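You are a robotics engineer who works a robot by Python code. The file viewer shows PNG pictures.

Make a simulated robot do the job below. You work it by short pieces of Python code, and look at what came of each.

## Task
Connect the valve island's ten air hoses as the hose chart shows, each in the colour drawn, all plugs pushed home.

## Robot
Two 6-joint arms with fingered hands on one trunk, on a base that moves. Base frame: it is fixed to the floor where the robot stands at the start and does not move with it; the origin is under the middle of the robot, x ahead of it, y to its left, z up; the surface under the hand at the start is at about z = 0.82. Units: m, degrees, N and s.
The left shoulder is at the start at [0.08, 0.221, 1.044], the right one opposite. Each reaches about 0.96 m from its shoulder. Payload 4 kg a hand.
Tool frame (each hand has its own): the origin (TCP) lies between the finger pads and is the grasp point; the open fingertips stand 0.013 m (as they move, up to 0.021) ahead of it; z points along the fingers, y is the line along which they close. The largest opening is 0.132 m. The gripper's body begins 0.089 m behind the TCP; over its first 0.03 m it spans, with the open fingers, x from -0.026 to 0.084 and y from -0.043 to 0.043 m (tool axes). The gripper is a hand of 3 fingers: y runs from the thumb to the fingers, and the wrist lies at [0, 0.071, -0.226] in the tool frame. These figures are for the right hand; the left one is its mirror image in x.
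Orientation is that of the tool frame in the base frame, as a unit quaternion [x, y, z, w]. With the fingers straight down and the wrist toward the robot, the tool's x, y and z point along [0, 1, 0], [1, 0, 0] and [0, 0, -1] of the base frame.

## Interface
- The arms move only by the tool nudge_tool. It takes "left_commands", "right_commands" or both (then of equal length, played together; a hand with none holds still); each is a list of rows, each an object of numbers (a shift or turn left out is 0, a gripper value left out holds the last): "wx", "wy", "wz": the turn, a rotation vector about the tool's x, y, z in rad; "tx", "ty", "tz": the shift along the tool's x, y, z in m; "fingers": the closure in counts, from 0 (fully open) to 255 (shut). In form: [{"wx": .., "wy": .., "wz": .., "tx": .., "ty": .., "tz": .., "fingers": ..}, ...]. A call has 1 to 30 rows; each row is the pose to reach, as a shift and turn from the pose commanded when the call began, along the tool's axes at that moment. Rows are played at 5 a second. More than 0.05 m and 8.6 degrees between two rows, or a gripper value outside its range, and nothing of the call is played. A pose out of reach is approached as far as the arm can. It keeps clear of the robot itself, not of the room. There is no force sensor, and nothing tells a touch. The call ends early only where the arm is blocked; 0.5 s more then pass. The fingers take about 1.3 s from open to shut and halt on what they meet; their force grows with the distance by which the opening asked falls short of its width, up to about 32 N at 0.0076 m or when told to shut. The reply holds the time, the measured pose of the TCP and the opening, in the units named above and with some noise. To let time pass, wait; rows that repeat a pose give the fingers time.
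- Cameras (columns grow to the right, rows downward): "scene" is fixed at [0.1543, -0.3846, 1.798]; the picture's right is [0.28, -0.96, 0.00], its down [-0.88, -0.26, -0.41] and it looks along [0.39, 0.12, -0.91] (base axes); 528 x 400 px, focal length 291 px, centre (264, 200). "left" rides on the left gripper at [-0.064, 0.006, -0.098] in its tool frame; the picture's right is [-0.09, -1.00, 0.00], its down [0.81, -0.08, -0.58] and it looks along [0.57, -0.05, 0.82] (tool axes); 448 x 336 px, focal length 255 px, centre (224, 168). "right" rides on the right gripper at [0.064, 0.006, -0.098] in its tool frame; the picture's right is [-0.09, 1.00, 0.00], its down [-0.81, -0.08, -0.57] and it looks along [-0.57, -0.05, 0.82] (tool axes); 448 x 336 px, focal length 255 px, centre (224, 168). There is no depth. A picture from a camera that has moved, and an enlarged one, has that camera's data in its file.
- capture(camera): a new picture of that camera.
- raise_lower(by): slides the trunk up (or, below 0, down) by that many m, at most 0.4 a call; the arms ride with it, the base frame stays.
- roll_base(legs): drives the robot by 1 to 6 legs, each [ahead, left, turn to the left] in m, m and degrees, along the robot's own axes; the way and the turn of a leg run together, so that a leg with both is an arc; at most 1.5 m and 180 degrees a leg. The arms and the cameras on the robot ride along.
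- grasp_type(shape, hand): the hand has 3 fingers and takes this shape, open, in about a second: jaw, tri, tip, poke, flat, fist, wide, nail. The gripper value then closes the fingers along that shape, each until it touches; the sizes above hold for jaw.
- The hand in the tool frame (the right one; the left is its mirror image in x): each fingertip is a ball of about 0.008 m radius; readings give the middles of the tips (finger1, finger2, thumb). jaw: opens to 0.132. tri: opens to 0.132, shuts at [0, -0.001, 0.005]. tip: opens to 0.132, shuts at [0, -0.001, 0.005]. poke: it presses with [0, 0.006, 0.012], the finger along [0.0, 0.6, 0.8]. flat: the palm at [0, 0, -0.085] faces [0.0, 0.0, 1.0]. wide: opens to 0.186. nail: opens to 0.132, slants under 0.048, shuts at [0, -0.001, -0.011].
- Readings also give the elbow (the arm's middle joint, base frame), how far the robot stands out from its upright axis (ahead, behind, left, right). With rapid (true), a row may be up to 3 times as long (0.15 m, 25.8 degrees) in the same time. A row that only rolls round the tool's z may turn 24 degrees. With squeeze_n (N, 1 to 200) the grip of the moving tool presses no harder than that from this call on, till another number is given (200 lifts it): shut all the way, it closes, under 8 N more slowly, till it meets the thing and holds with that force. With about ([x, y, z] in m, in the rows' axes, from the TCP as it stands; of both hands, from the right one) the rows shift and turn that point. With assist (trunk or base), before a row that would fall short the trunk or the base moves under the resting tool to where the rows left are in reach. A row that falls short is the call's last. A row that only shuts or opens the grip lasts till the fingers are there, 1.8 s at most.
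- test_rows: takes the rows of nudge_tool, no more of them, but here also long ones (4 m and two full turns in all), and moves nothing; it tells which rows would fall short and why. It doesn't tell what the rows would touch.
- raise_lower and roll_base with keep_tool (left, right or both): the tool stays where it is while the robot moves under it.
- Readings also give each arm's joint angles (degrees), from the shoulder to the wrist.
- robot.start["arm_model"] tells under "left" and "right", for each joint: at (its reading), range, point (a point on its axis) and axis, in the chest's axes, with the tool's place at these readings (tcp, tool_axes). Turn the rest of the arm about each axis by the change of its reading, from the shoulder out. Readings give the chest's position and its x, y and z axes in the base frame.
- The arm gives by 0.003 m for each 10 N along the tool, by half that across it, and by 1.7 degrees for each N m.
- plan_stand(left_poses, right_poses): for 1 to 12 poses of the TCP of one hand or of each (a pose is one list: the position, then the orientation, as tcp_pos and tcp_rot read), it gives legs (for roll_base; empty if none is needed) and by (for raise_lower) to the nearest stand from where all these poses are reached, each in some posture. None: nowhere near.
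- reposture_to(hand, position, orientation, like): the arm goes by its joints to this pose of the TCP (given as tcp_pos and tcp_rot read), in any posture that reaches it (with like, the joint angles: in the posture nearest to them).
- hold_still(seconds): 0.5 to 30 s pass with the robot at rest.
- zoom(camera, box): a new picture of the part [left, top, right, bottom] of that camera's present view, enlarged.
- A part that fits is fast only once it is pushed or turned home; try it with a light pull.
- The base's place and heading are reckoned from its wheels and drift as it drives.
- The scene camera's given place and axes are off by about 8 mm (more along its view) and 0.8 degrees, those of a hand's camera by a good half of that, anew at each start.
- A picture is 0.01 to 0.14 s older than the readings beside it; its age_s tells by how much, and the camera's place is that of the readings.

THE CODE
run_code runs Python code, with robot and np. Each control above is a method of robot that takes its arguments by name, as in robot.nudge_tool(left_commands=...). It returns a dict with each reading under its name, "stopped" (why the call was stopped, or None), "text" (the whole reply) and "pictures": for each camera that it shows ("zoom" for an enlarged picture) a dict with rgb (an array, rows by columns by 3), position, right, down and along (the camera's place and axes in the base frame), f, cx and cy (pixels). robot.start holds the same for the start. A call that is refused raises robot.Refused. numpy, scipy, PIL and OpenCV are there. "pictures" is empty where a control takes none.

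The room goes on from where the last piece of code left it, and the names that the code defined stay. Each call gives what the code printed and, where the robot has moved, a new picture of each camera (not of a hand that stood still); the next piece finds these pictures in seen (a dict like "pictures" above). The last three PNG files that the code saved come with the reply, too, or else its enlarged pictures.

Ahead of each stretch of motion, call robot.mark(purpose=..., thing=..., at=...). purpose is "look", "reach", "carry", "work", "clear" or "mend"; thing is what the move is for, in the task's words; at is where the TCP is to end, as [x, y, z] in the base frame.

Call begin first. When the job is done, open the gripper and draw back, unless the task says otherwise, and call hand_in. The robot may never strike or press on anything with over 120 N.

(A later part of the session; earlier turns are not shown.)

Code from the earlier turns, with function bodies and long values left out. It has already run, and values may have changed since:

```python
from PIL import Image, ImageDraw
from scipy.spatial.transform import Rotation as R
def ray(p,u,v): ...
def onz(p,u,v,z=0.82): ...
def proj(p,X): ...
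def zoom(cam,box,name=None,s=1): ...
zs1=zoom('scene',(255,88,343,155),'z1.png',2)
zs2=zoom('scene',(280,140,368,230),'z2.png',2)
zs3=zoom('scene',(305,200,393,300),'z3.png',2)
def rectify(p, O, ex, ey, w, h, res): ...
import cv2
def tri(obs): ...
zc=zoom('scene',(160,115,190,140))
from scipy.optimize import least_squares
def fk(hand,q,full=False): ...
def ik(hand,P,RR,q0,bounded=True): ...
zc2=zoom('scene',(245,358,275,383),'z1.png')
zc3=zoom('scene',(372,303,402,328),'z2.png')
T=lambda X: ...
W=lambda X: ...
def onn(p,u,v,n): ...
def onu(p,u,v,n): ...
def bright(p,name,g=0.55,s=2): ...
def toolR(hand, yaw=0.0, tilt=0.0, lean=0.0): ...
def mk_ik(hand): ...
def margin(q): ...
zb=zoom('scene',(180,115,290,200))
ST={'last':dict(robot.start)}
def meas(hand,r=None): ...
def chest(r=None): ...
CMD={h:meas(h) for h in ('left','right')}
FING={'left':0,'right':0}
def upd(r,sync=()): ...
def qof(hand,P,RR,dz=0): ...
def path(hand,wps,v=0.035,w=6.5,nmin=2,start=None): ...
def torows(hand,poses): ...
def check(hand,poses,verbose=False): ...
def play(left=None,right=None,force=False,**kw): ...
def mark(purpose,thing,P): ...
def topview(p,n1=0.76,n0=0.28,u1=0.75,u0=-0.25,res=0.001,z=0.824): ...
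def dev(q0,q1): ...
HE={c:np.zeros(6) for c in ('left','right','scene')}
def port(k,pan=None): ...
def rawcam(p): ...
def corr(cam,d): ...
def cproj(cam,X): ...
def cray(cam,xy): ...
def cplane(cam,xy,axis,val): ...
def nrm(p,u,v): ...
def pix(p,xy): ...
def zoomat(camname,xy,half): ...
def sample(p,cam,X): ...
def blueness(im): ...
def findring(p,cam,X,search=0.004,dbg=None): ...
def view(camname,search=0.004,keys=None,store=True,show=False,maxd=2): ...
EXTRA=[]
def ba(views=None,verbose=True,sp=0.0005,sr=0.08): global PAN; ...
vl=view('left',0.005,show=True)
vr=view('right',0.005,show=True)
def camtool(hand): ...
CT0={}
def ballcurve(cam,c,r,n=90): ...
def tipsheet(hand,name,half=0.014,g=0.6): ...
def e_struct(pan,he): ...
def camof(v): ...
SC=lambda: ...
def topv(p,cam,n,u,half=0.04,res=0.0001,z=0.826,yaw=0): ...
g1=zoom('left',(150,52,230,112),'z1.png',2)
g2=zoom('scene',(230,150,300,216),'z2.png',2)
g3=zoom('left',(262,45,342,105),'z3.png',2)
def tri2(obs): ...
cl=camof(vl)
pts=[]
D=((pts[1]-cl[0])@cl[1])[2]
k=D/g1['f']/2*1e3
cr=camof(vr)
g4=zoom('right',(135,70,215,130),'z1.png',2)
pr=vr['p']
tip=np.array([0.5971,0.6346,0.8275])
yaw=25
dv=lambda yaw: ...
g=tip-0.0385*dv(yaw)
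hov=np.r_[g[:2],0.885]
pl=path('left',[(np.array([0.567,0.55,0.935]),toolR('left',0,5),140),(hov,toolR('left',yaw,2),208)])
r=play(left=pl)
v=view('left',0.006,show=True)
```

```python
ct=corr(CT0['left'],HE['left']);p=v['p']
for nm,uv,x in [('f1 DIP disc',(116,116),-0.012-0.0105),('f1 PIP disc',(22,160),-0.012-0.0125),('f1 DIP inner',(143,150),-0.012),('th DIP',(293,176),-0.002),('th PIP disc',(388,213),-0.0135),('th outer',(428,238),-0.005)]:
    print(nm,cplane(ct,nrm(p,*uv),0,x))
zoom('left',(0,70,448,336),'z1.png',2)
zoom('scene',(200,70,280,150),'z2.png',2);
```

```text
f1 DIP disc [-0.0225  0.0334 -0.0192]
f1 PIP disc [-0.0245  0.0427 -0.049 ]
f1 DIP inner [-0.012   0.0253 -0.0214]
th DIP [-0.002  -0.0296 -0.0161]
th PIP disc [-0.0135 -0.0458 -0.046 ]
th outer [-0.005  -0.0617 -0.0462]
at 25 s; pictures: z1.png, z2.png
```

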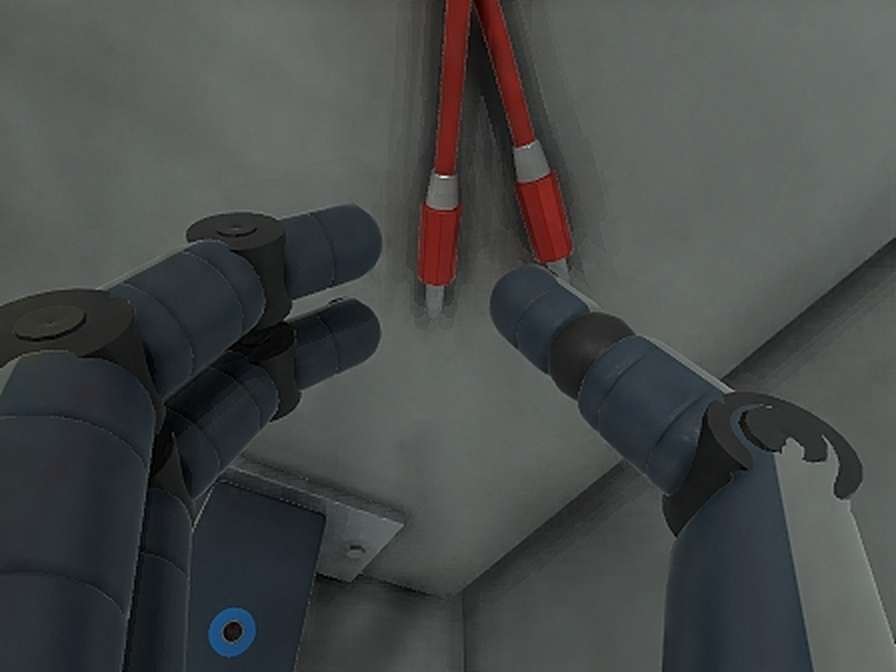

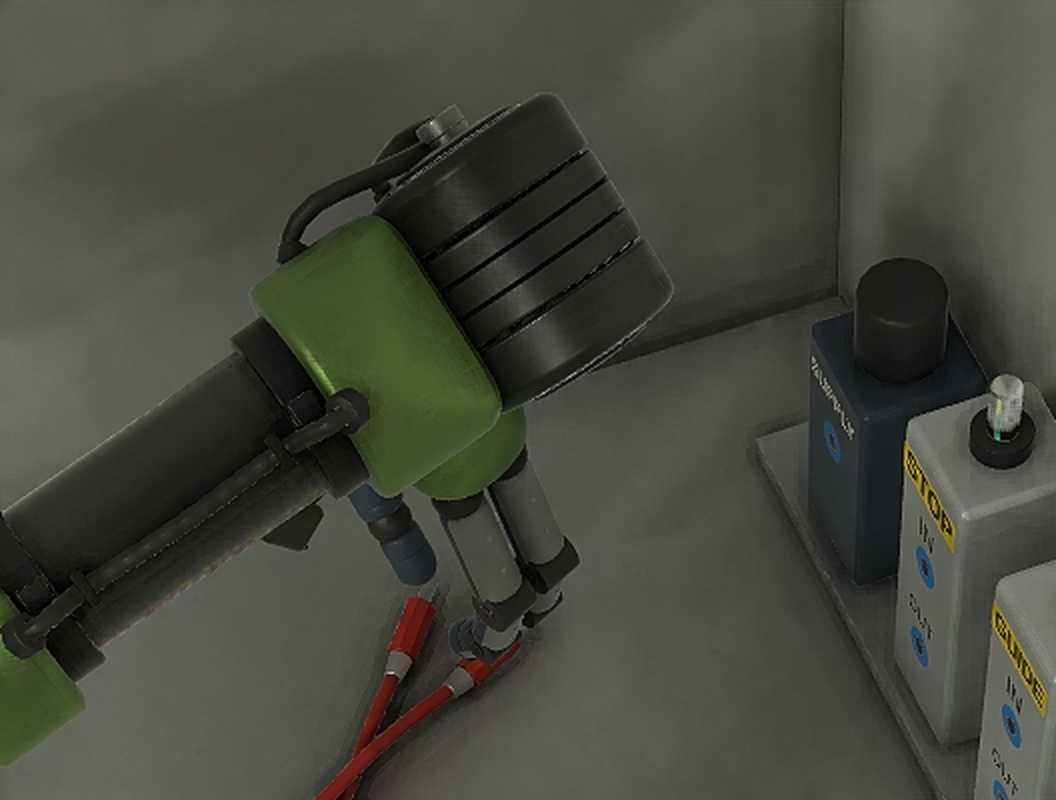

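```python
def bil(im,uv):
    uv=np.asarray(uv,np.float32)-0.5
    return cv2.remap(im,uv[...,0],uv[...,1],cv2.INTER_LINEAR,borderMode=cv2.BORDER_REPLICATE)
TIPOBS={'left':[],'right':[]}
def tipobs(hand,name='z1.png'):
    cam=corr(CT0[hand],HE[hand]);ims=[];tips=np.array(ST['last'][hand+'_fingertips']);mid=cproj(cam,np.array([0,0,0.012]))
    for i,c in enumerate(tips):
        Y=(c-cam[0])@cam[1];z=zoomat(hand,Y[:2]/Y[2],0.014/Y[2]);im=cv2.GaussianBlur(z['rgb'].astype(np.float32),(0,0),1.0)
        c0=pix(z,Y[:2]/Y[2]);cur=pix(z,ballcurve(cam,c,0.008,73))[:-1]
        inw=pix(z,cproj(cam,c+np.array([0,-np.sign(c[1])*0.5,0.86])*0.002))-c0;inw/=np.linalg.norm(inw)
        E=[]
        for q in cur:
            d=q-c0;L=np.linalg.norm(d);d/=L
            if d@inw<np.cos(np.radians(70)): continue
            t=np.arange(-0.3,0.3,0.005)*L;pr=bil(im,(q+t[:,None]*d)[None])[0];g=np.linalg.norm(np.gradient(pr,axis=0),axis=1);E.append(q+t[g.argmax()]*d)
        E=np.array(E);TIPOBS[hand].append((c,i,(E-[z['cx'],z['cy']])/z['f']))
        I=Image.fromarray((255*(z['rgb']/255.)**0.6).astype(np.uint8));d=ImageDraw.Draw(I)
        for q in E: d.ellipse([q[0]-2,q[1]-2,q[0]+1,q[1]+1],fill=(255,255,0))
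        for q in cur: d.point(tuple(q-0.5),fill=(255,0,0))
        ims.append(np.array(I))
    Image.fromarray(np.hstack(ims)).save(name)
def tipres(hand,he):
    cam=corr(CT0[hand],he[hand]);out=[]
    for c,i,E in TIPOBS[hand]:
        d=np.c_[E,np.ones(len(E))]@cam[1].T;d/=np.linalg.norm(d,axis=1)[:,None]
        out.append(np.linalg.norm(np.cross(c-cam[0],d),axis=1)-(0.0082 if i<2 else 0.0086))
    return out
def e_tips(pan,he):
    o=[x/0.0015 for h in TIPOBS for x in tipres(h,he)];return np.concatenate(o) if o else np.zeros(0)
EXTRA[:]=[e_struct,e_tips]
for h,s in (('left',-1),('right',1)): CT0[h]=(np.array([s*0.064,0.006,-0.098]),CT0[h][1])
tipobs('left');ba();print([(x*1e3).round(1) for x in tipres('left',HE)])
```

```text
rms 0.3 views 4
PAN [ 0.7253 -0.0102  0.8916  0.024   0.0002 -0.    ] sd [1.24 4.97 1.34 0.06 1.53 1.89]
{'SUPPLY': 0.6238, 'STOP': 0.5342, 'GUIDE': 0.4541, 'P': 0.3741, '1': 0.3361, '2': 0.2981, '3': 0.2601, '4': 0.2221, 'M': 0.1841, 'FLAP': 0.1041, 'PUSHER': 0.0242, 'GAUGE': -0.0657}
left [3.69 2.89 5.97] [ 0.04 -0.1   0.17] sd [0.5 0.5 1.3] [0.2  0.23 0.21]
right [ 0.74  1.77 -1.52] [-0.25  0.04  0.09] sd [1.91 2.48 2.12] [0.35 0.31 0.17]
scene [-8.09 -3.87 -1.59] [1.31 0.09 0.42] sd [5.82 4.54 2.45] [0.23 0.31 0.3 ]
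view rms [0.1, 0.1, 0.3, 0.0]
view shift mm [0.2, 0.0, 0.0, 0.2]
[array([-0.8, -0.3, -0.4, -0.5, -0.4, -0.4, -0.3, -0.2, -0.2, -0.2, -0.2, -0.1, -0.1, -0.1, -0.1, -0. ,  0. ,  0. ,  0.1,  0.1, -0.1, -0.1, -0.1, -0. ,  0. ,
       -0.7, -0.5, -0.9]), array([ 0.3,  0.2,  0.2,  0.2,  0.3,  0.3,  0.3,  0.2,  0.2,  0.2,  0.2,  0.2,  0.2,  0.2,  0.3,  0.1,  0.1,  0.1,  0. , -0.1, -0.1,  0. , -0.1,  0.1,  0.3,
        0.4,  0.3,  0.4]), array([ 0.3,  0.3,  0.3,  0.2,  0.2,  0.3,  0.1, -0. , -0.1,  0.1,  0.1,  0.1,  0. , -0. , -0.3, -0.2, -0. , -0. , -0.1, -0.2, -0.2, -0.1,  0.1,  0.4,  0.4,
        1.1,  0.3])]
at 25 s; pictures: z1.png
```

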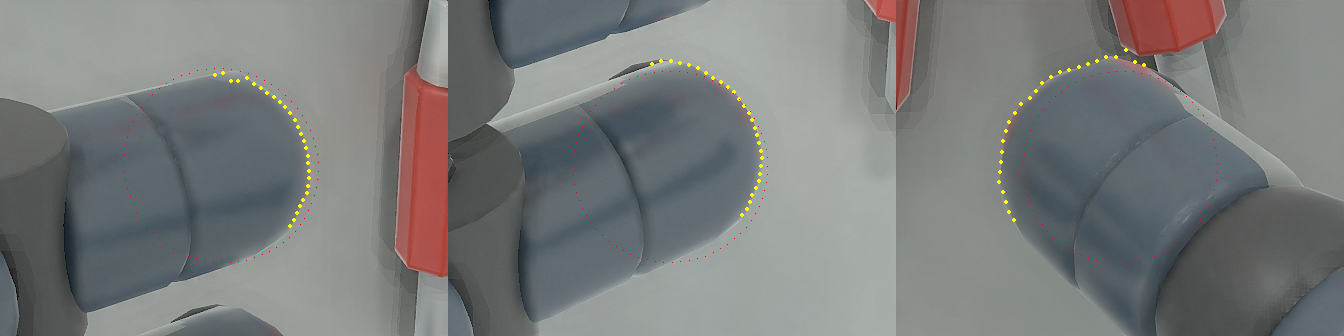

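```python
from scipy.spatial import ConvexHull
MOD=dict(Rc=0.0070,L=0.026,bev=0.0005,rs=0.0031,Ls=0.016,ch=0.0015,rt=0.0022,rf0=0.0052,rf1=0.004,Lf=0.010)
def plugaxes(x): # x: front-face centre (3), yaw, pitch(tip up +), roll   [deg]
    return R.from_euler('ZYX',[x[3],-x[4],x[5]],degrees=True).as_matrix()
def rings(x,spec,n):
    t=(np.arange(n)+0.5)*2*np.pi/n;A=plugaxes(x)
    return np.concatenate([np.c_[np.full(n,a),r*np.cos(t),r*np.sin(t)] for a,r in spec])@A.T+x[:3]
def parts(x,m=None):
    m=m or MOD;b=m['bev']
    return dict(body=rings(x,[(0,m['Rc']-b),(-b,m['Rc']),(-m['L']+b,m['Rc']),(-m['L'],m['Rc']-b)],8),
      stem=rings(x,[(0,m['rs']),(m['Ls']-m['ch'],m['rs']),(m['Ls'],m['rt'])],24),
      fer=rings(x,[(-m['L'],m['rf0']),(-m['L']-m['Lf'],m['rf1'])],24))
def hull(p,cam,X):
    uv=pix(p,cproj(cam,X));H=ConvexHull(uv);return uv[H.vertices],H.equations
def sdist(eq,uv): return (uv@eq[:,:2].T+eq[:,2]).max(1)
def hsamples(vs,step):
    P=[];N=[];acc=0
    for a,b in zip(vs,np.roll(vs,-1,0)):
        L=np.linalg.norm(b-a);d=(b-a)/L
        while acc<L: P.append(a+d*acc);N.append([d[1],-d[0]]);acc+=step
        acc-=L
    return np.array(P),np.array(N)
def colmask(im,col):
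    im=im.astype(np.float32);r,g,b=im[...,0],im[...,1],im[...,2];s=im.sum(-1)+30
    return {'red':(r-np.maximum(g,b))/s/0.42,'yellow':(np.minimum(r,g)-b)/s/0.33,'green':(g-np.maximum(r,b))/s/0.30,'blue':(b-r)/s/0.40}[col]
def coarse(p,cam,x,col,span=0.008,dyaw=14):
    res=0.0004;half=0.04;g=np.arange(-half,half+1e-9,res);a,b=np.meshgrid(g,g,indexing='ij');best=(-9,)
    M=np.clip((colmask(p['rgb'],col)-0.45)*4,0,1).astype(np.float32)
    for dy in np.arange(-dyaw,dyaw+.1,2):
        y=x.copy();y[3]+=dy;A=plugaxes(np.r_[y[:5],0]);c=y[:3]-A[:,0]*0.013
        G=c+a[...,None]*A[:,0]+b[...,None]*A[:,1];m=bil(M,pix(p,cproj(cam,G)))
        k=np.arange(-0.022,0.022+1e-9,res);ka,kb=np.meshgrid(k,k,indexing='ij')
        Xk=c+ka[...,None]*A[:,0]+kb[...,None]*A[:,1];uvk=pix(p,cproj(cam,Xk)).reshape(-1,2);pp=parts(y);sc=p['f']/np.linalg.norm(c-cam[0])
        db=sdist(hull(p,cam,pp['body'])[1],uvk).reshape(ka.shape)/sc;df=sdist(hull(p,cam,pp['fer'])[1],uvk).reshape(ka.shape)/sc
        ins=((db<0)&(df>0)).astype(np.float32);out=(((db>0)&(db<0.003))|((df<0)&(ka>-0.019))).astype(np.float32)
        S=cv2.filter2D(m,-1,ins/ins.sum()-0.8*out/out.sum());S[np.hypot(a,b)>span]=-9
        i,j=np.unravel_index(S.argmax(),S.shape)
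        if S[i,j]>best[0]: y[:3]+=a[i,j]*A[:,0]+b[i,j]*A[:,1];best=(S[i,j],y)
    return best[1],best[0]
def plugedges(p,cam,x,col,rng,stem=True,m=None):
    im=cv2.GaussianBlur(p['rgb'].astype(np.float32),(0,0),0.7);pp=parts(x,m);H={k:hull(p,cam,X) for k,X in pp.items()}
    sc=p['f']/((x[:3]-cam[0])@cam[1])[2];out={};h,w=im.shape[:2]
    for k in (('body','stem') if stem else ('body',)):
        P,N=hsamples(H[k][0],max(2,sc*0.0005));keep=(P[:,0]>4)&(P[:,1]>4)&(P[:,0]<w-4)&(P[:,1]<h-4)
        keep&=sdist(H['fer' if k=='body' else 'body'][1],P)>sc*0.0007
        if k=='body' and (cam[0]-x[:3])@plugaxes(x)[:,0]>0: keep&=sdist(H['stem'][1],P)>sc*0.0007
        P,N=P[keep],N[keep];rr=max(rng*sc,2.5);t=np.arange(-rr-2,rr+2,0.25)
        if len(P)==0: out[k]=np.zeros((0,2));continue
        pr=bil(im,P[:,None]+t[None,:,None]*N[:,None]);g=np.linalg.norm(np.gradient(pr,axis=1),axis=2)*4;E=[]
        for i in range(len(P)):
            if k=='body':
                cm=colmask(pr[i],col);ins=np.median(cm[:8])
                if ins<0.5: continue
                q=np.nonzero(cm<min(ins*0.6,0.62))[0]
                if len(q)==0: continue
                lo,hi=max(q[0]-8,1),min(q[0]+7,len(t)-1);j=lo+g[i,lo:hi].argmax()
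            else:
                gw=g[i]*np.exp(-0.5*(t/rr)**2);j=1+gw[1:-1].argmax()
                if g[i,j]<3: continue
            lo,hi=max(j-5,0),min(j+6,len(t));ww=np.maximum(g[i,lo:hi]-0.5*g[i,j],0);E.append(P[i]+N[i]*(ww@t[lo:hi]/ww.sum()))
        out[k]=np.array(E).reshape(-1,2)
    return out,sc
def fitplug(pc,x0,col,sig,span=0.008,name=None,stem=True,dyaw=14,quiet=False):
    """pc: list of (picture,cam). sig: priors on x (m / deg)"""
    x0=np.array(x0,float);sig=np.array(sig,float);x=x0.copy();s0=None
    if span: x,s0=coarse(*pc[0],x,col,span,dyaw)
    U=np.array([1e-3]*3+[1,1,1])
    for it,rng in enumerate((0.0018,0.001,0.0006)):
        Es=[plugedges(p,cam,x,col,rng,stem and it>0) for p,cam in pc]
        def f(y):
            y=y*U;pp=parts(y);o=[(y-x0)/sig]
            for (p,cam),(E,sc) in zip(pc,Es):
                s=max(0.0002*sc,1.0)
                for k,e in E.items():
                    if len(e): o.append(sdist(hull(p,cam,pp[k])[1],e)/s*(1 if k=='body' else 0.7))
            return np.concatenate(o)
        c=[least_squares(f,np.r_[x[:5],r_]/U,loss='cauchy',f_scale=1.0,diff_step=None,x_scale=[1,1,1,2,2,10]) for r_ in ((x[5],x[5]+15,x[5]-15) if it<2 else (x[5],))]
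        s=min(c,key=lambda s:s.cost);x=s.x*U
    x[5]=(x[5]+22.5)%45-22.5
    if not quiet: print('plug',x[:3],'yaw %.1f pitch %.1f roll %.0f'%tuple(x[3:]),'n',[len(e) for E,_ in Es for e in E.values()],'med res %.2f'%np.median(np.abs(s.fun[6:])),'score',None if s0 is None else round(float(s0),2))
    if name:
        ims=[]
        for (p,cam),(E,sc) in zip(pc,Es):
            I=Image.fromarray((255*(p['rgb']/255.)**0.7).astype(np.uint8)).resize((p['rgb'].shape[1]*2,p['rgb'].shape[0]*2),Image.BICUBIC);d=ImageDraw.Draw(I)
            for k,X in parts(x).items():
                vs=hull(p,cam,X)[0]*2;d.line([tuple(q) for q in np.r_[vs,vs[:1]]],fill=(255,0,255))
            for e in E.values():
                for q in e*2: d.ellipse([q[0]-1,q[1]-1,q[0]+1,q[1]+1],fill=(0,255,255))
            ims.append(np.array(I)[:672,:896])
        Image.fromarray(np.hstack(ims)).save(name)
    return x
ZP=0.8275
def onTable(v,x0,col,span=0.008,name='z1.png',sz=0.0001,**k):
    cam=camof(v);c=np.array(x0[:3])-dv(x0[3])*0.010;Y=(c-cam[0])@cam[1]
    z=zoomat(v['cam'],Y[:2]/Y[2],(0.024+span)/Y[2])
    return fitplug([(z,cam)],x0,col,[0.02,0.02,sz,20,0.3,60],span,name,**k)
xr=onTable(v,np.r_[tip-0.016*dv(25),25,0,0],'red')
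xr2=onTable(v,xr,'red',name=None,sz=0.01,span=0.002)
xa=onTable(v,np.r_[np.array([0.5659,0.6718,ZP])-0.016*dv(52),52,0,0],'red',name='z2.png')
xa2=onTable(v,xa,'red',name=None,sz=0.01,span=0.002)
```

```text
plug [0.5879 0.6322 0.8265] yaw 25.3 pitch -0.1 roll 2 n [134, 50] med res 0.24 score 0.89
plug [0.589  0.6328 0.8245] yaw 25.3 pitch 0.2 roll 7 n [134, 51] med res 0.17 score 0.89
plug [0.5593 0.6607 0.8275] yaw 50.0 pitch -4.6 roll 4 n [137, 35] med res 0.32 score 0.9
plug [0.5599 0.6616 0.8262] yaw 49.9 pitch -1.2 roll 7 n [137, 30] med res 0.24 score 0.87
at 25 s; pictures: z1.png, z2.png
```

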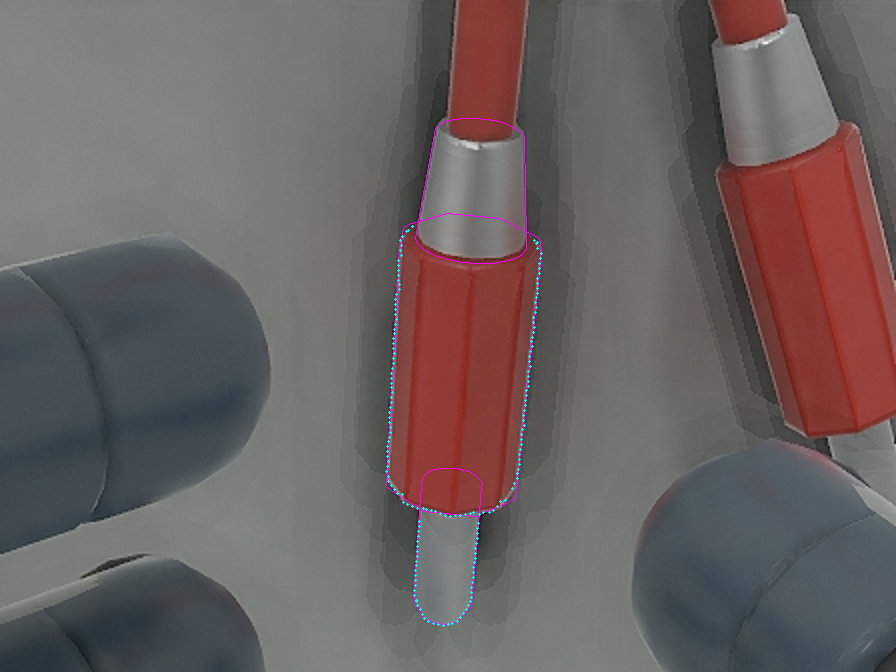

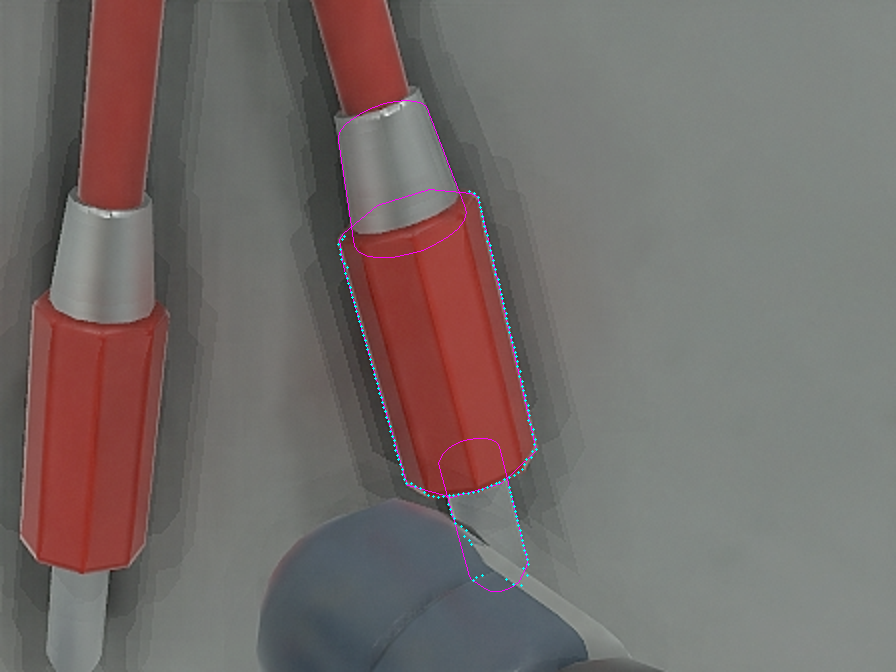

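```python
MOD.update(Rc=0.0065,rs=0.003,rf0=0.005,rf1=0.0039,rt=0.002)
_pe=plugedges
def plugedges(p,cam,x,col,rng,stem=True,m=None):
    out,sc=_pe(p,cam,x,col,rng,stem,m)
    im=cv2.GaussianBlur(p['rgb'].astype(np.float32),(0,0),0.7);pp=parts(x,m);Hf=hull(p,cam,pp['fer']);Hb=hull(p,cam,pp['body']);h,w=im.shape[:2]
    P,N=hsamples(Hf[0],max(2,sc*0.0004));keep=(sdist(Hb[1],P)<-sc*0.0012)&(P[:,0]>4)&(P[:,1]>4)&(P[:,0]<w-4)&(P[:,1]<h-4);P,N=P[keep],N[keep];E=[]
    if len(P) and (cam[0]-x[:3])@plugaxes(x)[:,0]<-0.04:
        rr=max(rng*sc,2.5);t=np.arange(-rr-2,rr+2,0.25);pr=bil(im,P[:,None]+t[None,:,None]*N[:,None]);cm=colmask(pr,col)
        for i in range(len(P)):
            a,b=np.median(cm[i,:8]),np.median(cm[i,-8:])
            if a>0.35 or b<0.55: continue
            q=np.nonzero(cm[i]>(a+b)/2)[0][0]
            if q>0: E.append(P[i]+N[i]*t[q])
    out['fer']=np.array(E).reshape(-1,2);return out,sc
def fitplug(pc,x0,col,sig,span=0.008,name=None,stem=True,dyaw=14,quiet=False):
    x0=np.array(x0,float);sig=np.array(sig,float);x=x0.copy();s0=None
    if span: x,s0=coarse(*pc[0],x,col,span,dyaw)
    U=np.array([1e-3]*3+[1,1,1])
    for it,rng in enumerate((0.0018,0.001,0.0006)):
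        Es=[plugedges(p,cam,x,col,rng,stem and it>0) for p,cam in pc]
        def f(y):
            y=y*U;pp=parts(y);o=[]
            for (p,cam),(E,sc) in zip(pc,Es):
                s=max(0.00012*sc,0.8)
                for k,e in E.items():
                    if len(e): o.append(sdist(hull(p,cam,pp[k])[1],e)/s*(0.7 if k=='stem' else 1))
            o=np.concatenate(o);o=np.sign(o)*np.sqrt(np.log1p(o*o))*0.35
            return np.r_[(y-x0)/sig,o]
        c=[least_squares(f,np.r_[x[:5],r_]/U,x_scale=[1,1,1,2,2,10],max_nfev=25) for r_ in ((x[5],x[5]+11,x[5]-11,x[5]+22) if it>0 else (x[5],))]
        s=min(c,key=lambda s:s.cost);x=s.x*U
    x[5]=(x[5]+22.5)%45-22.5;ST['Es']=Es
    if not quiet: print('plug',x[:3],'yaw %.1f pitch %.1f roll %.0f'%tuple(x[3:]),'n',[len(e) for E,_ in Es for e in E.values()],'med res %.2f'%(np.median(np.abs(s.fun[6:]))/0.35),'score',None if s0 is None else round(float(s0),2))
    if name:
        ims=[]
        for (p,cam),(E,sc) in zip(pc,Es):
            I=Image.fromarray((255*(p['rgb']/255.)**0.7).astype(np.uint8)).resize((p['rgb'].shape[1]*2,p['rgb'].shape[0]*2),Image.BICUBIC);d=ImageDraw.Draw(I)
            for k,X in parts(x).items():
                vs=hull(p,cam,X)[0]*2;d.line([tuple(q) for q in np.r_[vs,vs[:1]]],fill=(255,0,255))
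            for e in E.values():
                for q in e*2: d.ellipse([q[0]-1,q[1]-1,q[0]+1,q[1]+1],fill=(0,255,255))
            ims.append(np.array(I)[:672,:896])
        Image.fromarray(np.hstack(ims)).save(name)
    return x
cl=camof(vl);cr=camof(vr);data=[]
zr=zoomat('left',cproj(camof(v),xr[:3]-0.01*dv(25)),0.16)
def init2(p,cam,front,rear):
    a=cplane(cam,nrm(p,front[0]/2,front[1]/2),2,ZP);b=cplane(cam,nrm(p,rear[0]/2,rear[1]/2),2,ZP);d=a-b
    return np.r_[a,np.degrees(np.arctan2(d[1],d[0])),0,0]
for p,cam,x0,col,nm in [(zr,camof(v),xr,'red','z1.png'),(g1,cl,init2(g1,cl,(552,201),(224,214)),'green','z2.png'),(g3,cl,init2(g3,cl,(580,375),(475,100)),'yellow','z3.png'),(g3,cl,init2(g3,cl,(325,540),(200,290)),'yellow',None),(g4,cr,init2(g4,cr,(228,205),(415,85)),'blue',None),(g4,cr,init2(g4,cr,(545,450),(703,335)),'blue',None)]:
    x=fitplug([(p,cam)],x0,col,[0.02,0.02,0.01,20,0.3,600],0.004,nm);data.append((p,cam,x,ST['Es'][0]))
```

```text
plug [0.5866 0.6315 0.8292] yaw 25.4 pitch -0.1 roll 20 n [133, 51, 30] med res 0.29 score 0.93
plug [0.5852 0.3962 0.8267] yaw 58.6 pitch 0.0 roll 10 n [110, 70, 0] med res 0.30 score 0.88
plug [0.6498 0.4783 0.8299] yaw -2.7 pitch 0.0 roll -15 n [134, 52, 28] med res 0.17 score 0.93
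plug [0.6509 0.4552 0.8303] yaw -1.8 pitch 0.1 roll -15 n [133, 30, 32] med res 0.21 score 0.94
plug [ 0.6049 -0.0728  0.8286] yaw -60.8 pitch -0.0 roll -16 n [124, 52, 30] med res 0.63 score 0.91
plug [ 0.6451 -0.049   0.8265] yaw -54.8 pitch -0.0 roll -12 n [125, 51, 26] med res 0.22 score 0.92
at 25 s; pictures: z1.png, z2.png, z3.png
```

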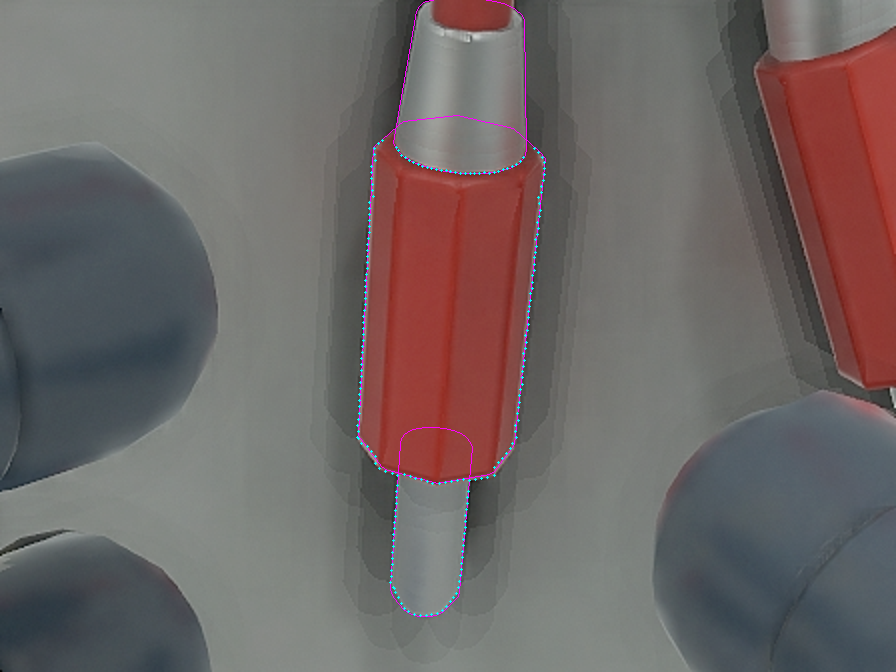

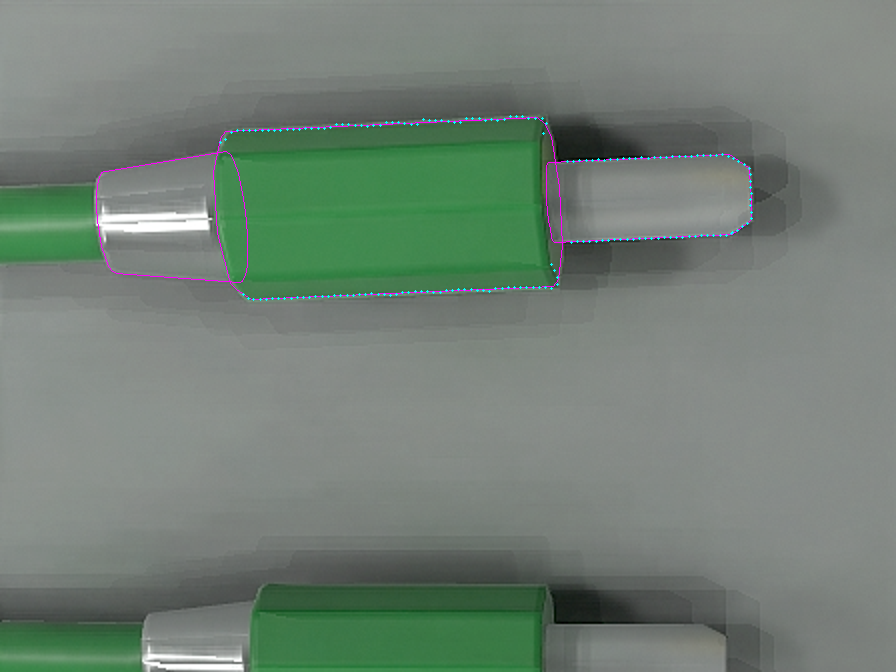

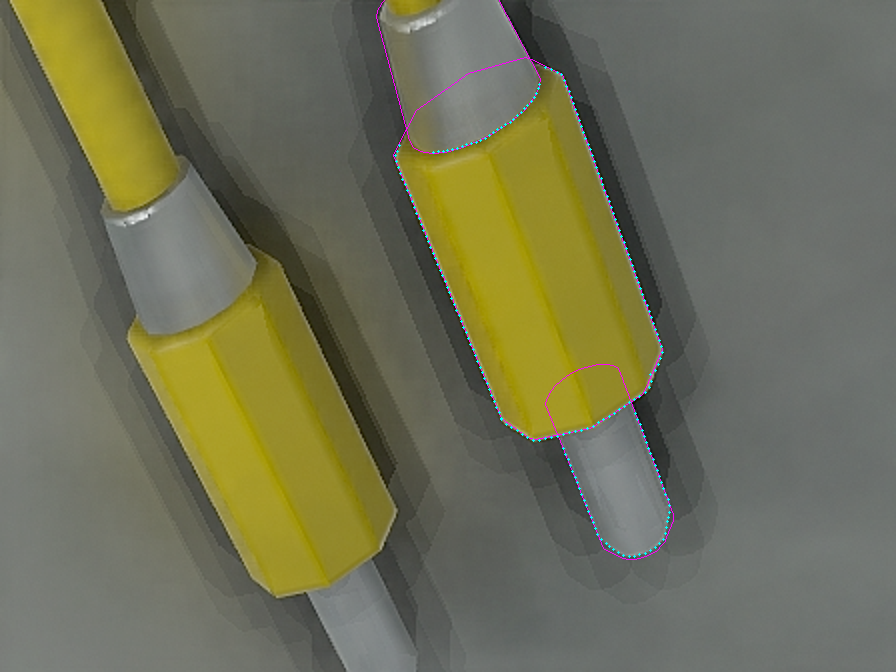

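```python
MK=['Rc','bev','rs','Ls','ch','rt','rf0']
def fj(y):
    m=dict(MOD);m.update({k:y[i]*1e-3 for i,k in enumerate(MK)});o=[];zz=y[7]
    for i,(p,cam,x,(E,sc)) in enumerate(data):
        a=y[8+5*i:13+5*i];xx=np.r_[a[0]*1e-3,a[1]*1e-3,a[2]*1e-3,a[3],0,a[4]];pp=parts(xx,m);o.append([(a[2]-zz)/0.1])
        for k,e in E.items():
            if len(e): o.append(sdist(hull(p,cam,pp[k])[1],e)/0.6)
    return np.concatenate(o)
y0=np.r_[[MOD[k]*1e3 for k in MK],828,np.concatenate([[x[0]*1e3,x[1]*1e3,x[2]*1e3,x[3],x[5]] for _,_,x,_ in data])]
s=least_squares(fj,y0,loss='soft_l1',max_nfev=40);print(dict(zip(MK,s.x[:7].round(2))),s.x[7],s.x[8:].reshape(-1,5),np.median(np.abs(s.fun)))
```

```text
{'Rc': np.float64(6.49), 'bev': np.float64(0.45), 'rs': np.float64(2.99), 'Ls': np.float64(15.62), 'ch': np.float64(2.09), 'rt': np.float64(2.02), 'rf0': np.float64(4.83)} 829.1587420895063 [[586.652  631.5315 829.274   25.3716  20.4212]
 [584.6919 397.1419 828.827   58.5593  11.1577]
 [650.1641 478.2756 829.3793  -2.7138 -15.5492]
 [651.5214 455.1296 829.2612  -1.7398 -16.4558]
 [604.611  -72.6748 829.1208 -60.6565 -16.4591]
 [644.8372 -48.9911 826.8301 -54.7406 -12.1132]] 0.36030070650317236
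at 25 s; pictures: none, as the robot has not moved
```

```python
MOD.update(Rc=0.0065,bev=0.00045,rs=0.003,Ls=0.0157,ch=0.002,rt=0.002,rf0=0.00485)
ZP=0.829
xr=onTable(v,np.r_[xr[:2],ZP,xr[3:]],'red',name=None,sz=0.0003)
lv=lambda yaw:dv(yaw+90)
XF=0.0225
g=xr[:3]-XF*dv(xr[3])-0.001*lv(xr[3]);g[2]=0.8358;Rg=toolR('left',xr[3],1.5)
FING['left']=216
pl=path('left',[(g+[0,0,0.018],Rg,216,0.02),(g,Rg,216,0.009)]);print(len(pl))
mark('reach','red hose plug',g)
r=play(left=pl);print(r['left_fingertips'])
v=view('left',0.004,show=True)
def inhand(hand,x0,col,span=0.004,name='z1.png',sig=None,**k):
    """plug pose in a frame riding with the hand: axes = plug-forward, left, up at zero tilt; origin TCP"""
    H=toolR(hand);cam=corr(CT0[hand],HE[hand]);cam=(H@cam[0],H@cam[1])
    c=np.array(x0[:3])-dv(x0[3])*0.008;Y=(c-cam[0])@cam[1];z=zoomat(hand,Y[:2]/Y[2],0.15)
    return fitplug([(z,cam)],x0,col,sig or [0.02,0.02,0.002,20,2,600],span,name,**k)
xh=inhand('left',[XF,0,-0.0065,0,-1.5,xr[5]],'red')
```

```text
plug [0.5867 0.6316 0.829 ] yaw 25.3 pitch -0.0 roll 21 n [134, 49, 29] med res 0.22 score 0.93
6
left at [0.5686 0.6211 0.8359] err mm [1.7482 0.0644 0.1   ] deg [-0.31  0.01 -0.36] open 0.0205
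[[-0.0121, 0.0183, 0.0055], [0.0121, 0.0176, 0.0055], [-0.0001, -0.0187, 0.0048]]
left {}
plug [ 0.021   0.0007 -0.0085] yaw 0.1 pitch -1.4 roll 22 n [49, 42, 32] med res 0.23 score 0.74
at 26 s; pictures: scene, left, z1.png
```

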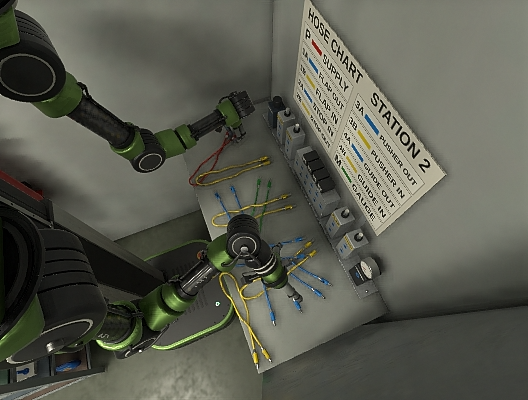

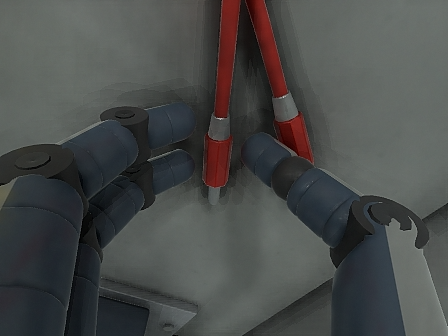

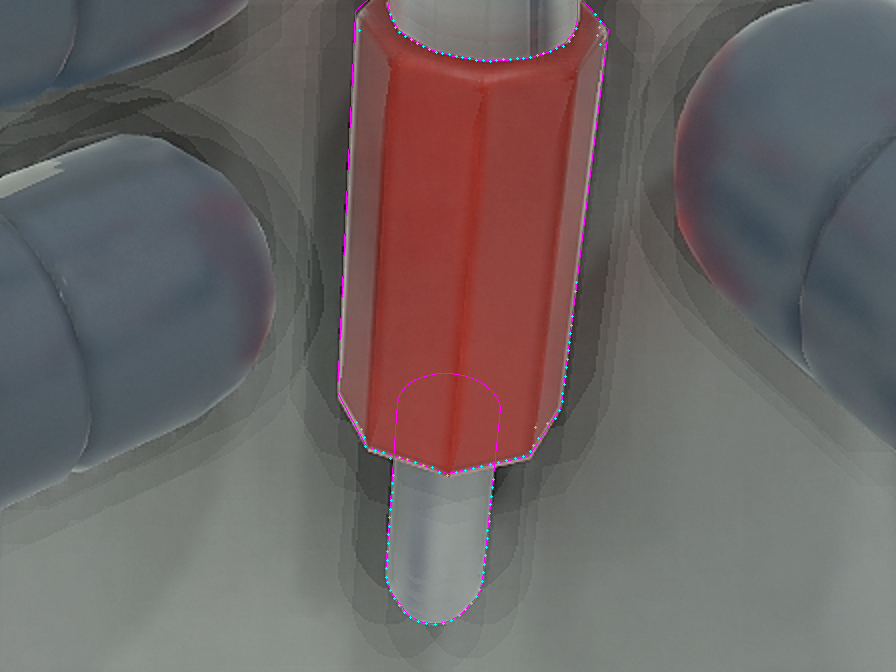

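```python
def plugedges(p,cam,x,col,rng,stem=True,m=None):
    im=cv2.GaussianBlur(p['rgb'].astype(np.float32),(0,0),0.7);pp=parts(x,m);H={k:hull(p,cam,X) for k,X in pp.items()}
    sc=p['f']/((x[:3]-cam[0])@cam[1])[2];out={};h,w=im.shape[:2];behind=(cam[0]-x[:3])@plugaxes(x)[:,0]
    for k in ('body','stem','fer'):
        out[k]=np.zeros((0,2))
        if (k=='stem' and not stem) or (k=='fer' and behind>-0.04): continue
        P,N=hsamples(H[k][0],max(2,sc*0.0005));keep=(P[:,0]>4)&(P[:,1]>4)&(P[:,0]<w-4)&(P[:,1]<h-4)
        if k=='fer': keep&=sdist(H['body'][1],P)<-sc*0.0012
        else: keep&=sdist(H['fer' if k=='body' else 'body'][1],P)>sc*0.0007
        if k=='body' and behind>0: keep&=sdist(H['stem'][1],P)>sc*0.0007
        P,N=P[keep],N[keep];rr=max(rng*sc,2.5);t=np.arange(-rr-2,rr+2,0.25)
        if len(P)==0: continue
        pr=bil(im,P[:,None]+t[None,:,None]*N[:,None]);g=np.linalg.norm(np.gradient(pr,axis=1),axis=2)*4;cm=colmask(pr,col);E=[]
        for i in range(len(P)):
            a,b=np.median(cm[i,:8]),np.median(cm[i,-8:])
            if k=='fer':
                if a>0.35 or b<0.5: continue
                q=np.nonzero(cm[i]>(a+b)/2)[0][0]
                if q>0: E.append(P[i]+N[i]*t[q])
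                continue
            if k=='body':
                if a<0.22 or a-b<0.15: continue
                dd=np.maximum(-np.gradient(cm[i]),0)
                q=np.nonzero(cm[i]<b+min(0.2,0.5*(a-b)))[0][0]
                lo,hi=max(q-7,1),min(q+14,len(t)-1)
                if hi<=lo: continue
                gg=g[i,lo:hi];pk=[j for j in range(1,len(gg)-1) if gg[j]>=gg[j-1] and gg[j]>gg[j+1] and gg[j]>0.55*gg.max()]
                j=lo+(pk[-1] if pk else gg.argmax())
            else:
                gw=g[i]*np.exp(-0.5*(t/rr)**2);j=1+gw[1:-1].argmax()
                if g[i,j]<3: continue
            lo,hi=max(j-4,0),min(j+5,len(t));ww=np.maximum(g[i,lo:hi]-0.5*g[i,j],0)+1e-9;E.append(P[i]+N[i]*(ww@t[lo:hi]/ww.sum()))
        out[k]=np.array(E).reshape(-1,2)
    return out,sc
def inhand(hand,x0,col,span=0.004,name='z1.png',sig=None,**k):
    H=toolR(hand);cam=corr(CT0[hand],HE[hand]);cam=(H@cam[0],H@cam[1])
    c=np.array(x0[:3])-dv(x0[3])*0.011;Y=(c-cam[0])@cam[1];z=zoomat(hand,Y[:2]/Y[2],0.165)
    return fitplug([(z,cam)],x0,col,sig or [0.02,0.02,0.002,20,2,600],span,name,**k)
xh=inhand('left',xh,'red',name=None)
g2=g-0.0015*dv(xr[3])-[0,0,0.0015]
mark('reach','red hose plug',g2)
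r=play(left=[(g2,Rg,216),(g2,Rg,255),(g2,Rg,255)]);print(r['left_fingertips'])
xh=inhand('left',xh,'red')
```

```text
plug [ 0.0212  0.0007 -0.0084] yaw 0.0 pitch -0.9 roll 21 n [130, 33, 26] med res 0.18 score 0.77
left at [0.5668 0.6211 0.835 ] err mm [1.3237 0.7326 0.7   ] deg [-0.31  0.01 -0.36] open 0.006
[[-0.0125, 0.009, 0.0049], [0.0124, 0.011, 0.0057], [-0.0002, -0.0103, 0.0014]]
plug [ 0.0235  0.0018 -0.0084] yaw 1.2 pitch -0.4 roll -2 n [75, 23, 14] med res 0.54 score 0.62
at 28 s; pictures: scene, left, z1.png
```

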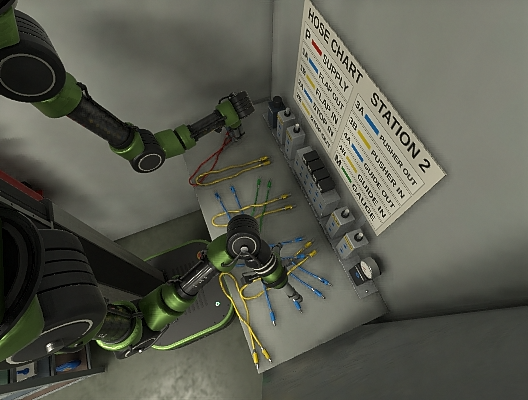

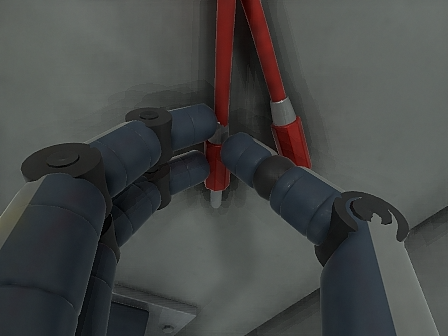

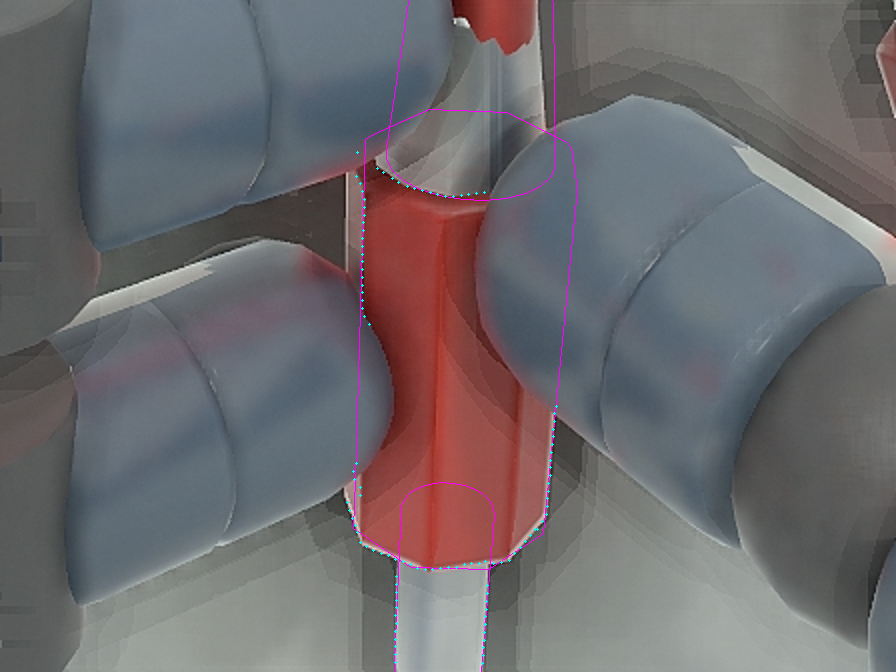

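```python
S=port('SUPPLY');pre=S-[0.0157+0.0235+0.035,0.001,-0.0075]
pl=path('left',[(g2+[0,0,0.02],Rg,255,0.009),(np.array([0.60,0.622,0.888]),toolR('left',10,1.5),255,0.02),(pre,toolR('left',0,1.5),255,0.02)]);print(len(pl))
mark('carry','red hose plug to SUPPLY',pre)
r=play(left=pl);print(r['left_fingertips'])
def inhand(hand,x0,col,span=0.004,name='z1.png',sig=None,back=0.005,**k):
    H=toolR(hand);cam=corr(CT0[hand],HE[hand]);cam=(H@cam[0],H@cam[1])
    c=np.array(x0[:3])-dv(x0[3])*back;Y=(c-cam[0])@cam[1];z=zoomat(hand,Y[:2]/Y[2],0.15)
    return fitplug([(z,cam)],x0,col,sig or [0.02,0.02,0.002,20,2,600],span,name,**k)
xh=inhand('left',xh,'red')
v=view('left',0.004,show=True)
```

```text
9
left at [0.6558 0.6244 0.8999] err mm [0.823  1.5645 0.6975] deg [-0.18  0.27 -0.08] open 0.0001
[[-0.0121, -0.002, 0.002], [0.0125, -0.0023, 0.0036], [0.0001, 0.0009, -0.0004]]
Traceback (most recent call last):
  File "code34", line 10, in <module>
    xh=inhand('left',xh,'red')
  File "code34", line 9, in inhand
    return fitplug([(z,cam)],x0,col,sig or [0.02,0.02,0.002,20,2,600],span,name,**k)
  File "code30", line 30, in fitplug
    c=[least_squares(f,np.r_[x[:5],r_]/U,x_scale=[1,1,1,2,2,10],max_nfev=25) for r_ in ((x[5],x[5]+11,x[5]-11,x[5]+22) if it>0 else (x[5],))]
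       ~~~~~~~~~~~~~^^^^^^^^^^^^^^^^^^^^^^^^^^^^^^^^^^^^^^^^^^^^^^^^^^^^^^^^
  File "code30", line 28, in f
    o=np.concatenate(o);o=np.sign(o)*np.sqrt(np.log1p(o*o))*0.35
ValueError: need at least one array to concatenate
at 31 s; pictures: scene, left, 135_zoom.png
```

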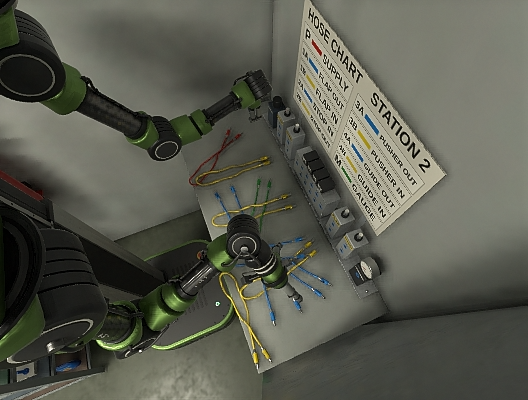

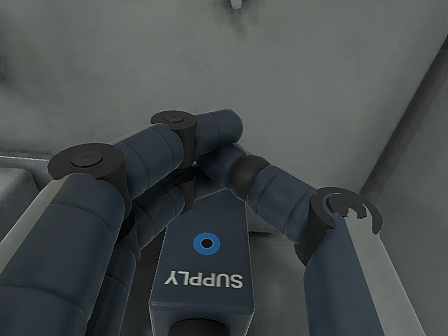

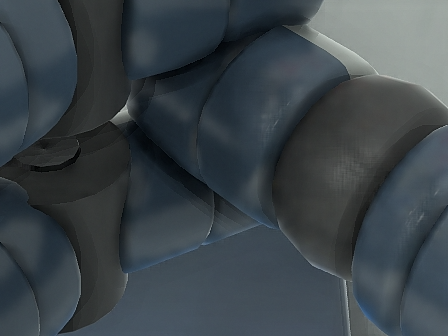

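```python
v=view('left',0.004,show=True);ba()
ZP=0.828
def sceneplug(x0,col,name='z1.png',span=0.015,dyaw=30,sz=0.0003):
    cam=SC();c=np.array(x0[:3])-dv(x0[3])*0.01;z=zoomat('scene',cproj(cam,c),0.01)
    return fitplug([(z,cam)],x0,col,[0.05,0.05,sz,50,0.3,5],span,name,dyaw=dyaw)
x=sceneplug(np.r_[xr[:2],ZP,xr[3:]],'red')
xa=sceneplug(np.r_[xa[:2],ZP,xa[3:]],'red',None,0.008)
```

```text
left {'SUPPLY': [0.58, 0.82, np.float64(8.59), 90]}
rms 0.3 views 5
PAN [ 0.7255 -0.011   0.8917  0.024   0.     -0.0002] sd [1.17 4.09 1.33 0.06 1.51 1.89]
{'SUPPLY': 0.624, 'STOP': 0.5342, 'GUIDE': 0.4541, 'P': 0.3741, '1': 0.336, '2': 0.298, '3': 0.26, '4': 0.222, 'M': 0.184, 'FLAP': 0.104, 'PUSHER': 0.0241, 'GAUGE': -0.0658}
left [3.71 2.82 6.05] [ 0.   -0.12  0.2 ] sd [0.46 0.49 1.3 ] [0.19 0.21 0.17]
right [ 0.83  1.86 -1.51] [-0.25  0.02  0.1 ] sd [1.9  2.47 1.97] [0.36 0.3  0.16]
scene [-8.03 -3.39 -1.48] [1.34 0.1  0.44] sd [5.68 4.51 2.45] [0.23 0.3  0.26]
view rms [0.1, 0.1, 0.3, 0.1, 0.1]
view shift mm [0.3, 0.0, 0.0, 0.2, 0.4]
plug [0.5928 0.6252 0.828 ] yaw 25.0 pitch -0.0 roll -22 n [46, 21, 7] med res 0.27 score 0.9
plug [0.5595 0.6632 0.828 ] yaw 55.8 pitch -4.6 roll 3 n [44, 17, 1] med res 0.71 score 0.84
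at 31 s; pictures: z1.png
```

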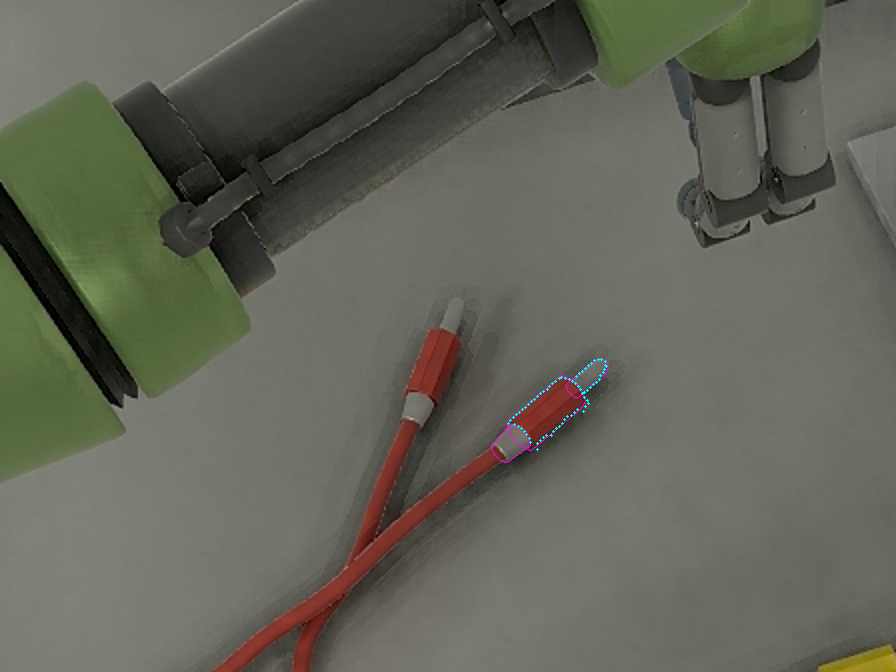

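```python
g=x[:3]-XF*dv(x[3]);hov=np.r_[g[:2],0.856]
pl=path('left',[(np.array([0.60,0.62,0.88]),toolR('left',16,1.5),214),(hov,toolR('left',x[3],1.5),214)],v=0.03)
pl=[(a,b,214) for a,b,c in pl]
mark('mend','red hose plug',hov)
r=play(left=pl);print(r['left_fingertips'])
v=view('left',0.004,show=True)
xr=onTable(v,x,'red',sz=0.003)
def rel(hand,x):
    P,RR=meas(hand);H=toolR(hand)@RR.T;d=H@plugaxes(x)[:,0]
    return np.r_[H@(x[:3]-P),np.degrees(np.arctan2(d[1],d[0])),np.degrees(np.arcsin(d[2])),x[5]]
xh=inhand('left',rel('left',xr),'red',name=None,sig=[.02,.02,.003,20,.3,600]);print(rel('left',xr))
```

```text
left at [0.5754 0.6167 0.8574] err mm [3.0269 1.005  1.4   ] deg [ 0.15 -0.21  0.09] open 0.0202
[[-0.0115, 0.0186, 0.0052], [0.0124, 0.0182, 0.0053], [-0.0003, -0.0201, 0.004]]
left {}
plug [0.5914 0.6246 0.8284] yaw 24.1 pitch -0.0 roll 22 n [133, 47, 24] med res 0.24 score 0.85
plug [ 0.0171 -0.001  -0.0299] yaw -0.8 pitch -1.7 roll 21 n [133, 48, 24] med res 0.18 score 0.85
[ 0.0169  0.0004 -0.0295 -0.959  -1.7594 22.0856]
at 32 s; pictures: scene, left, z1.png
```

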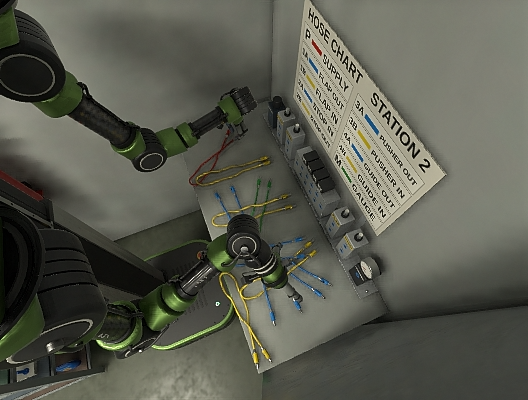

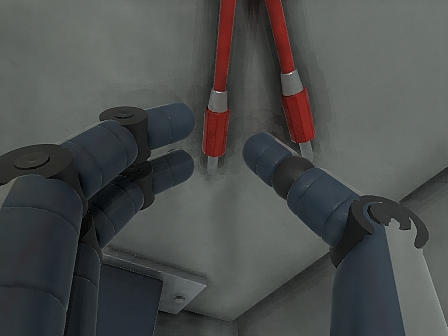

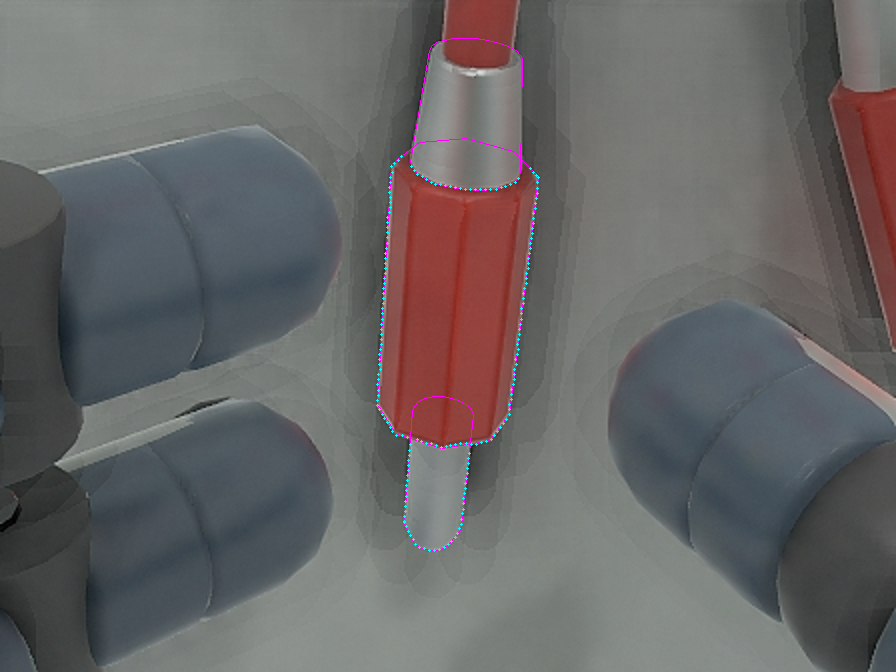

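```python
def target_from(hand,xh,want=(0.0225,0.0,-0.0065),dyaw=None):
    """commanded pose that puts the plug (seen at xh in the hand frame) at want"""
    P,RR=CMD[hand];Hh=RR@toolR(hand).T
    X=P+Hh@xh[:3];Rz=R.from_euler('z',xh[3] if dyaw is None else dyaw,degrees=True).as_matrix()
    return X-Rz@Hh@np.array(want),Rz@RR
g,Rg=target_from('left',xh,(0.0225,0.0008,-0.0065));print(g);g[2]=0.8325
mark('mend','red hose plug',g)
pl=path('left',[(g+[0,0,0.012],Rg,214,0.012),(g,Rg,214,0.007)])
r=play(left=pl+[(g,Rg,255)]*2,squeeze_n=8);print(r['left_fingertips'])
xh=inhand('left',[0.0225,0.0008,-0.0065,0,-1.5,22],'red')
```

```text
[0.5687 0.6123 0.8325]
left at [0.57   0.6127 0.8356] err mm [1.319  0.4317 3.1   ] deg [0.11 0.05 0.1 ] open 0.0072
[[-0.0121, 0.0103, 0.0049], [0.0123, 0.0116, 0.0054], [-0.0011, -0.0143, 0.004]]
plug [ 0.0239  0.0026 -0.0068] yaw 2.3 pitch -0.7 roll 19 n [94, 42, 22] med res 0.29 score 0.74
at 35 s; pictures: scene, left, z1.png
```

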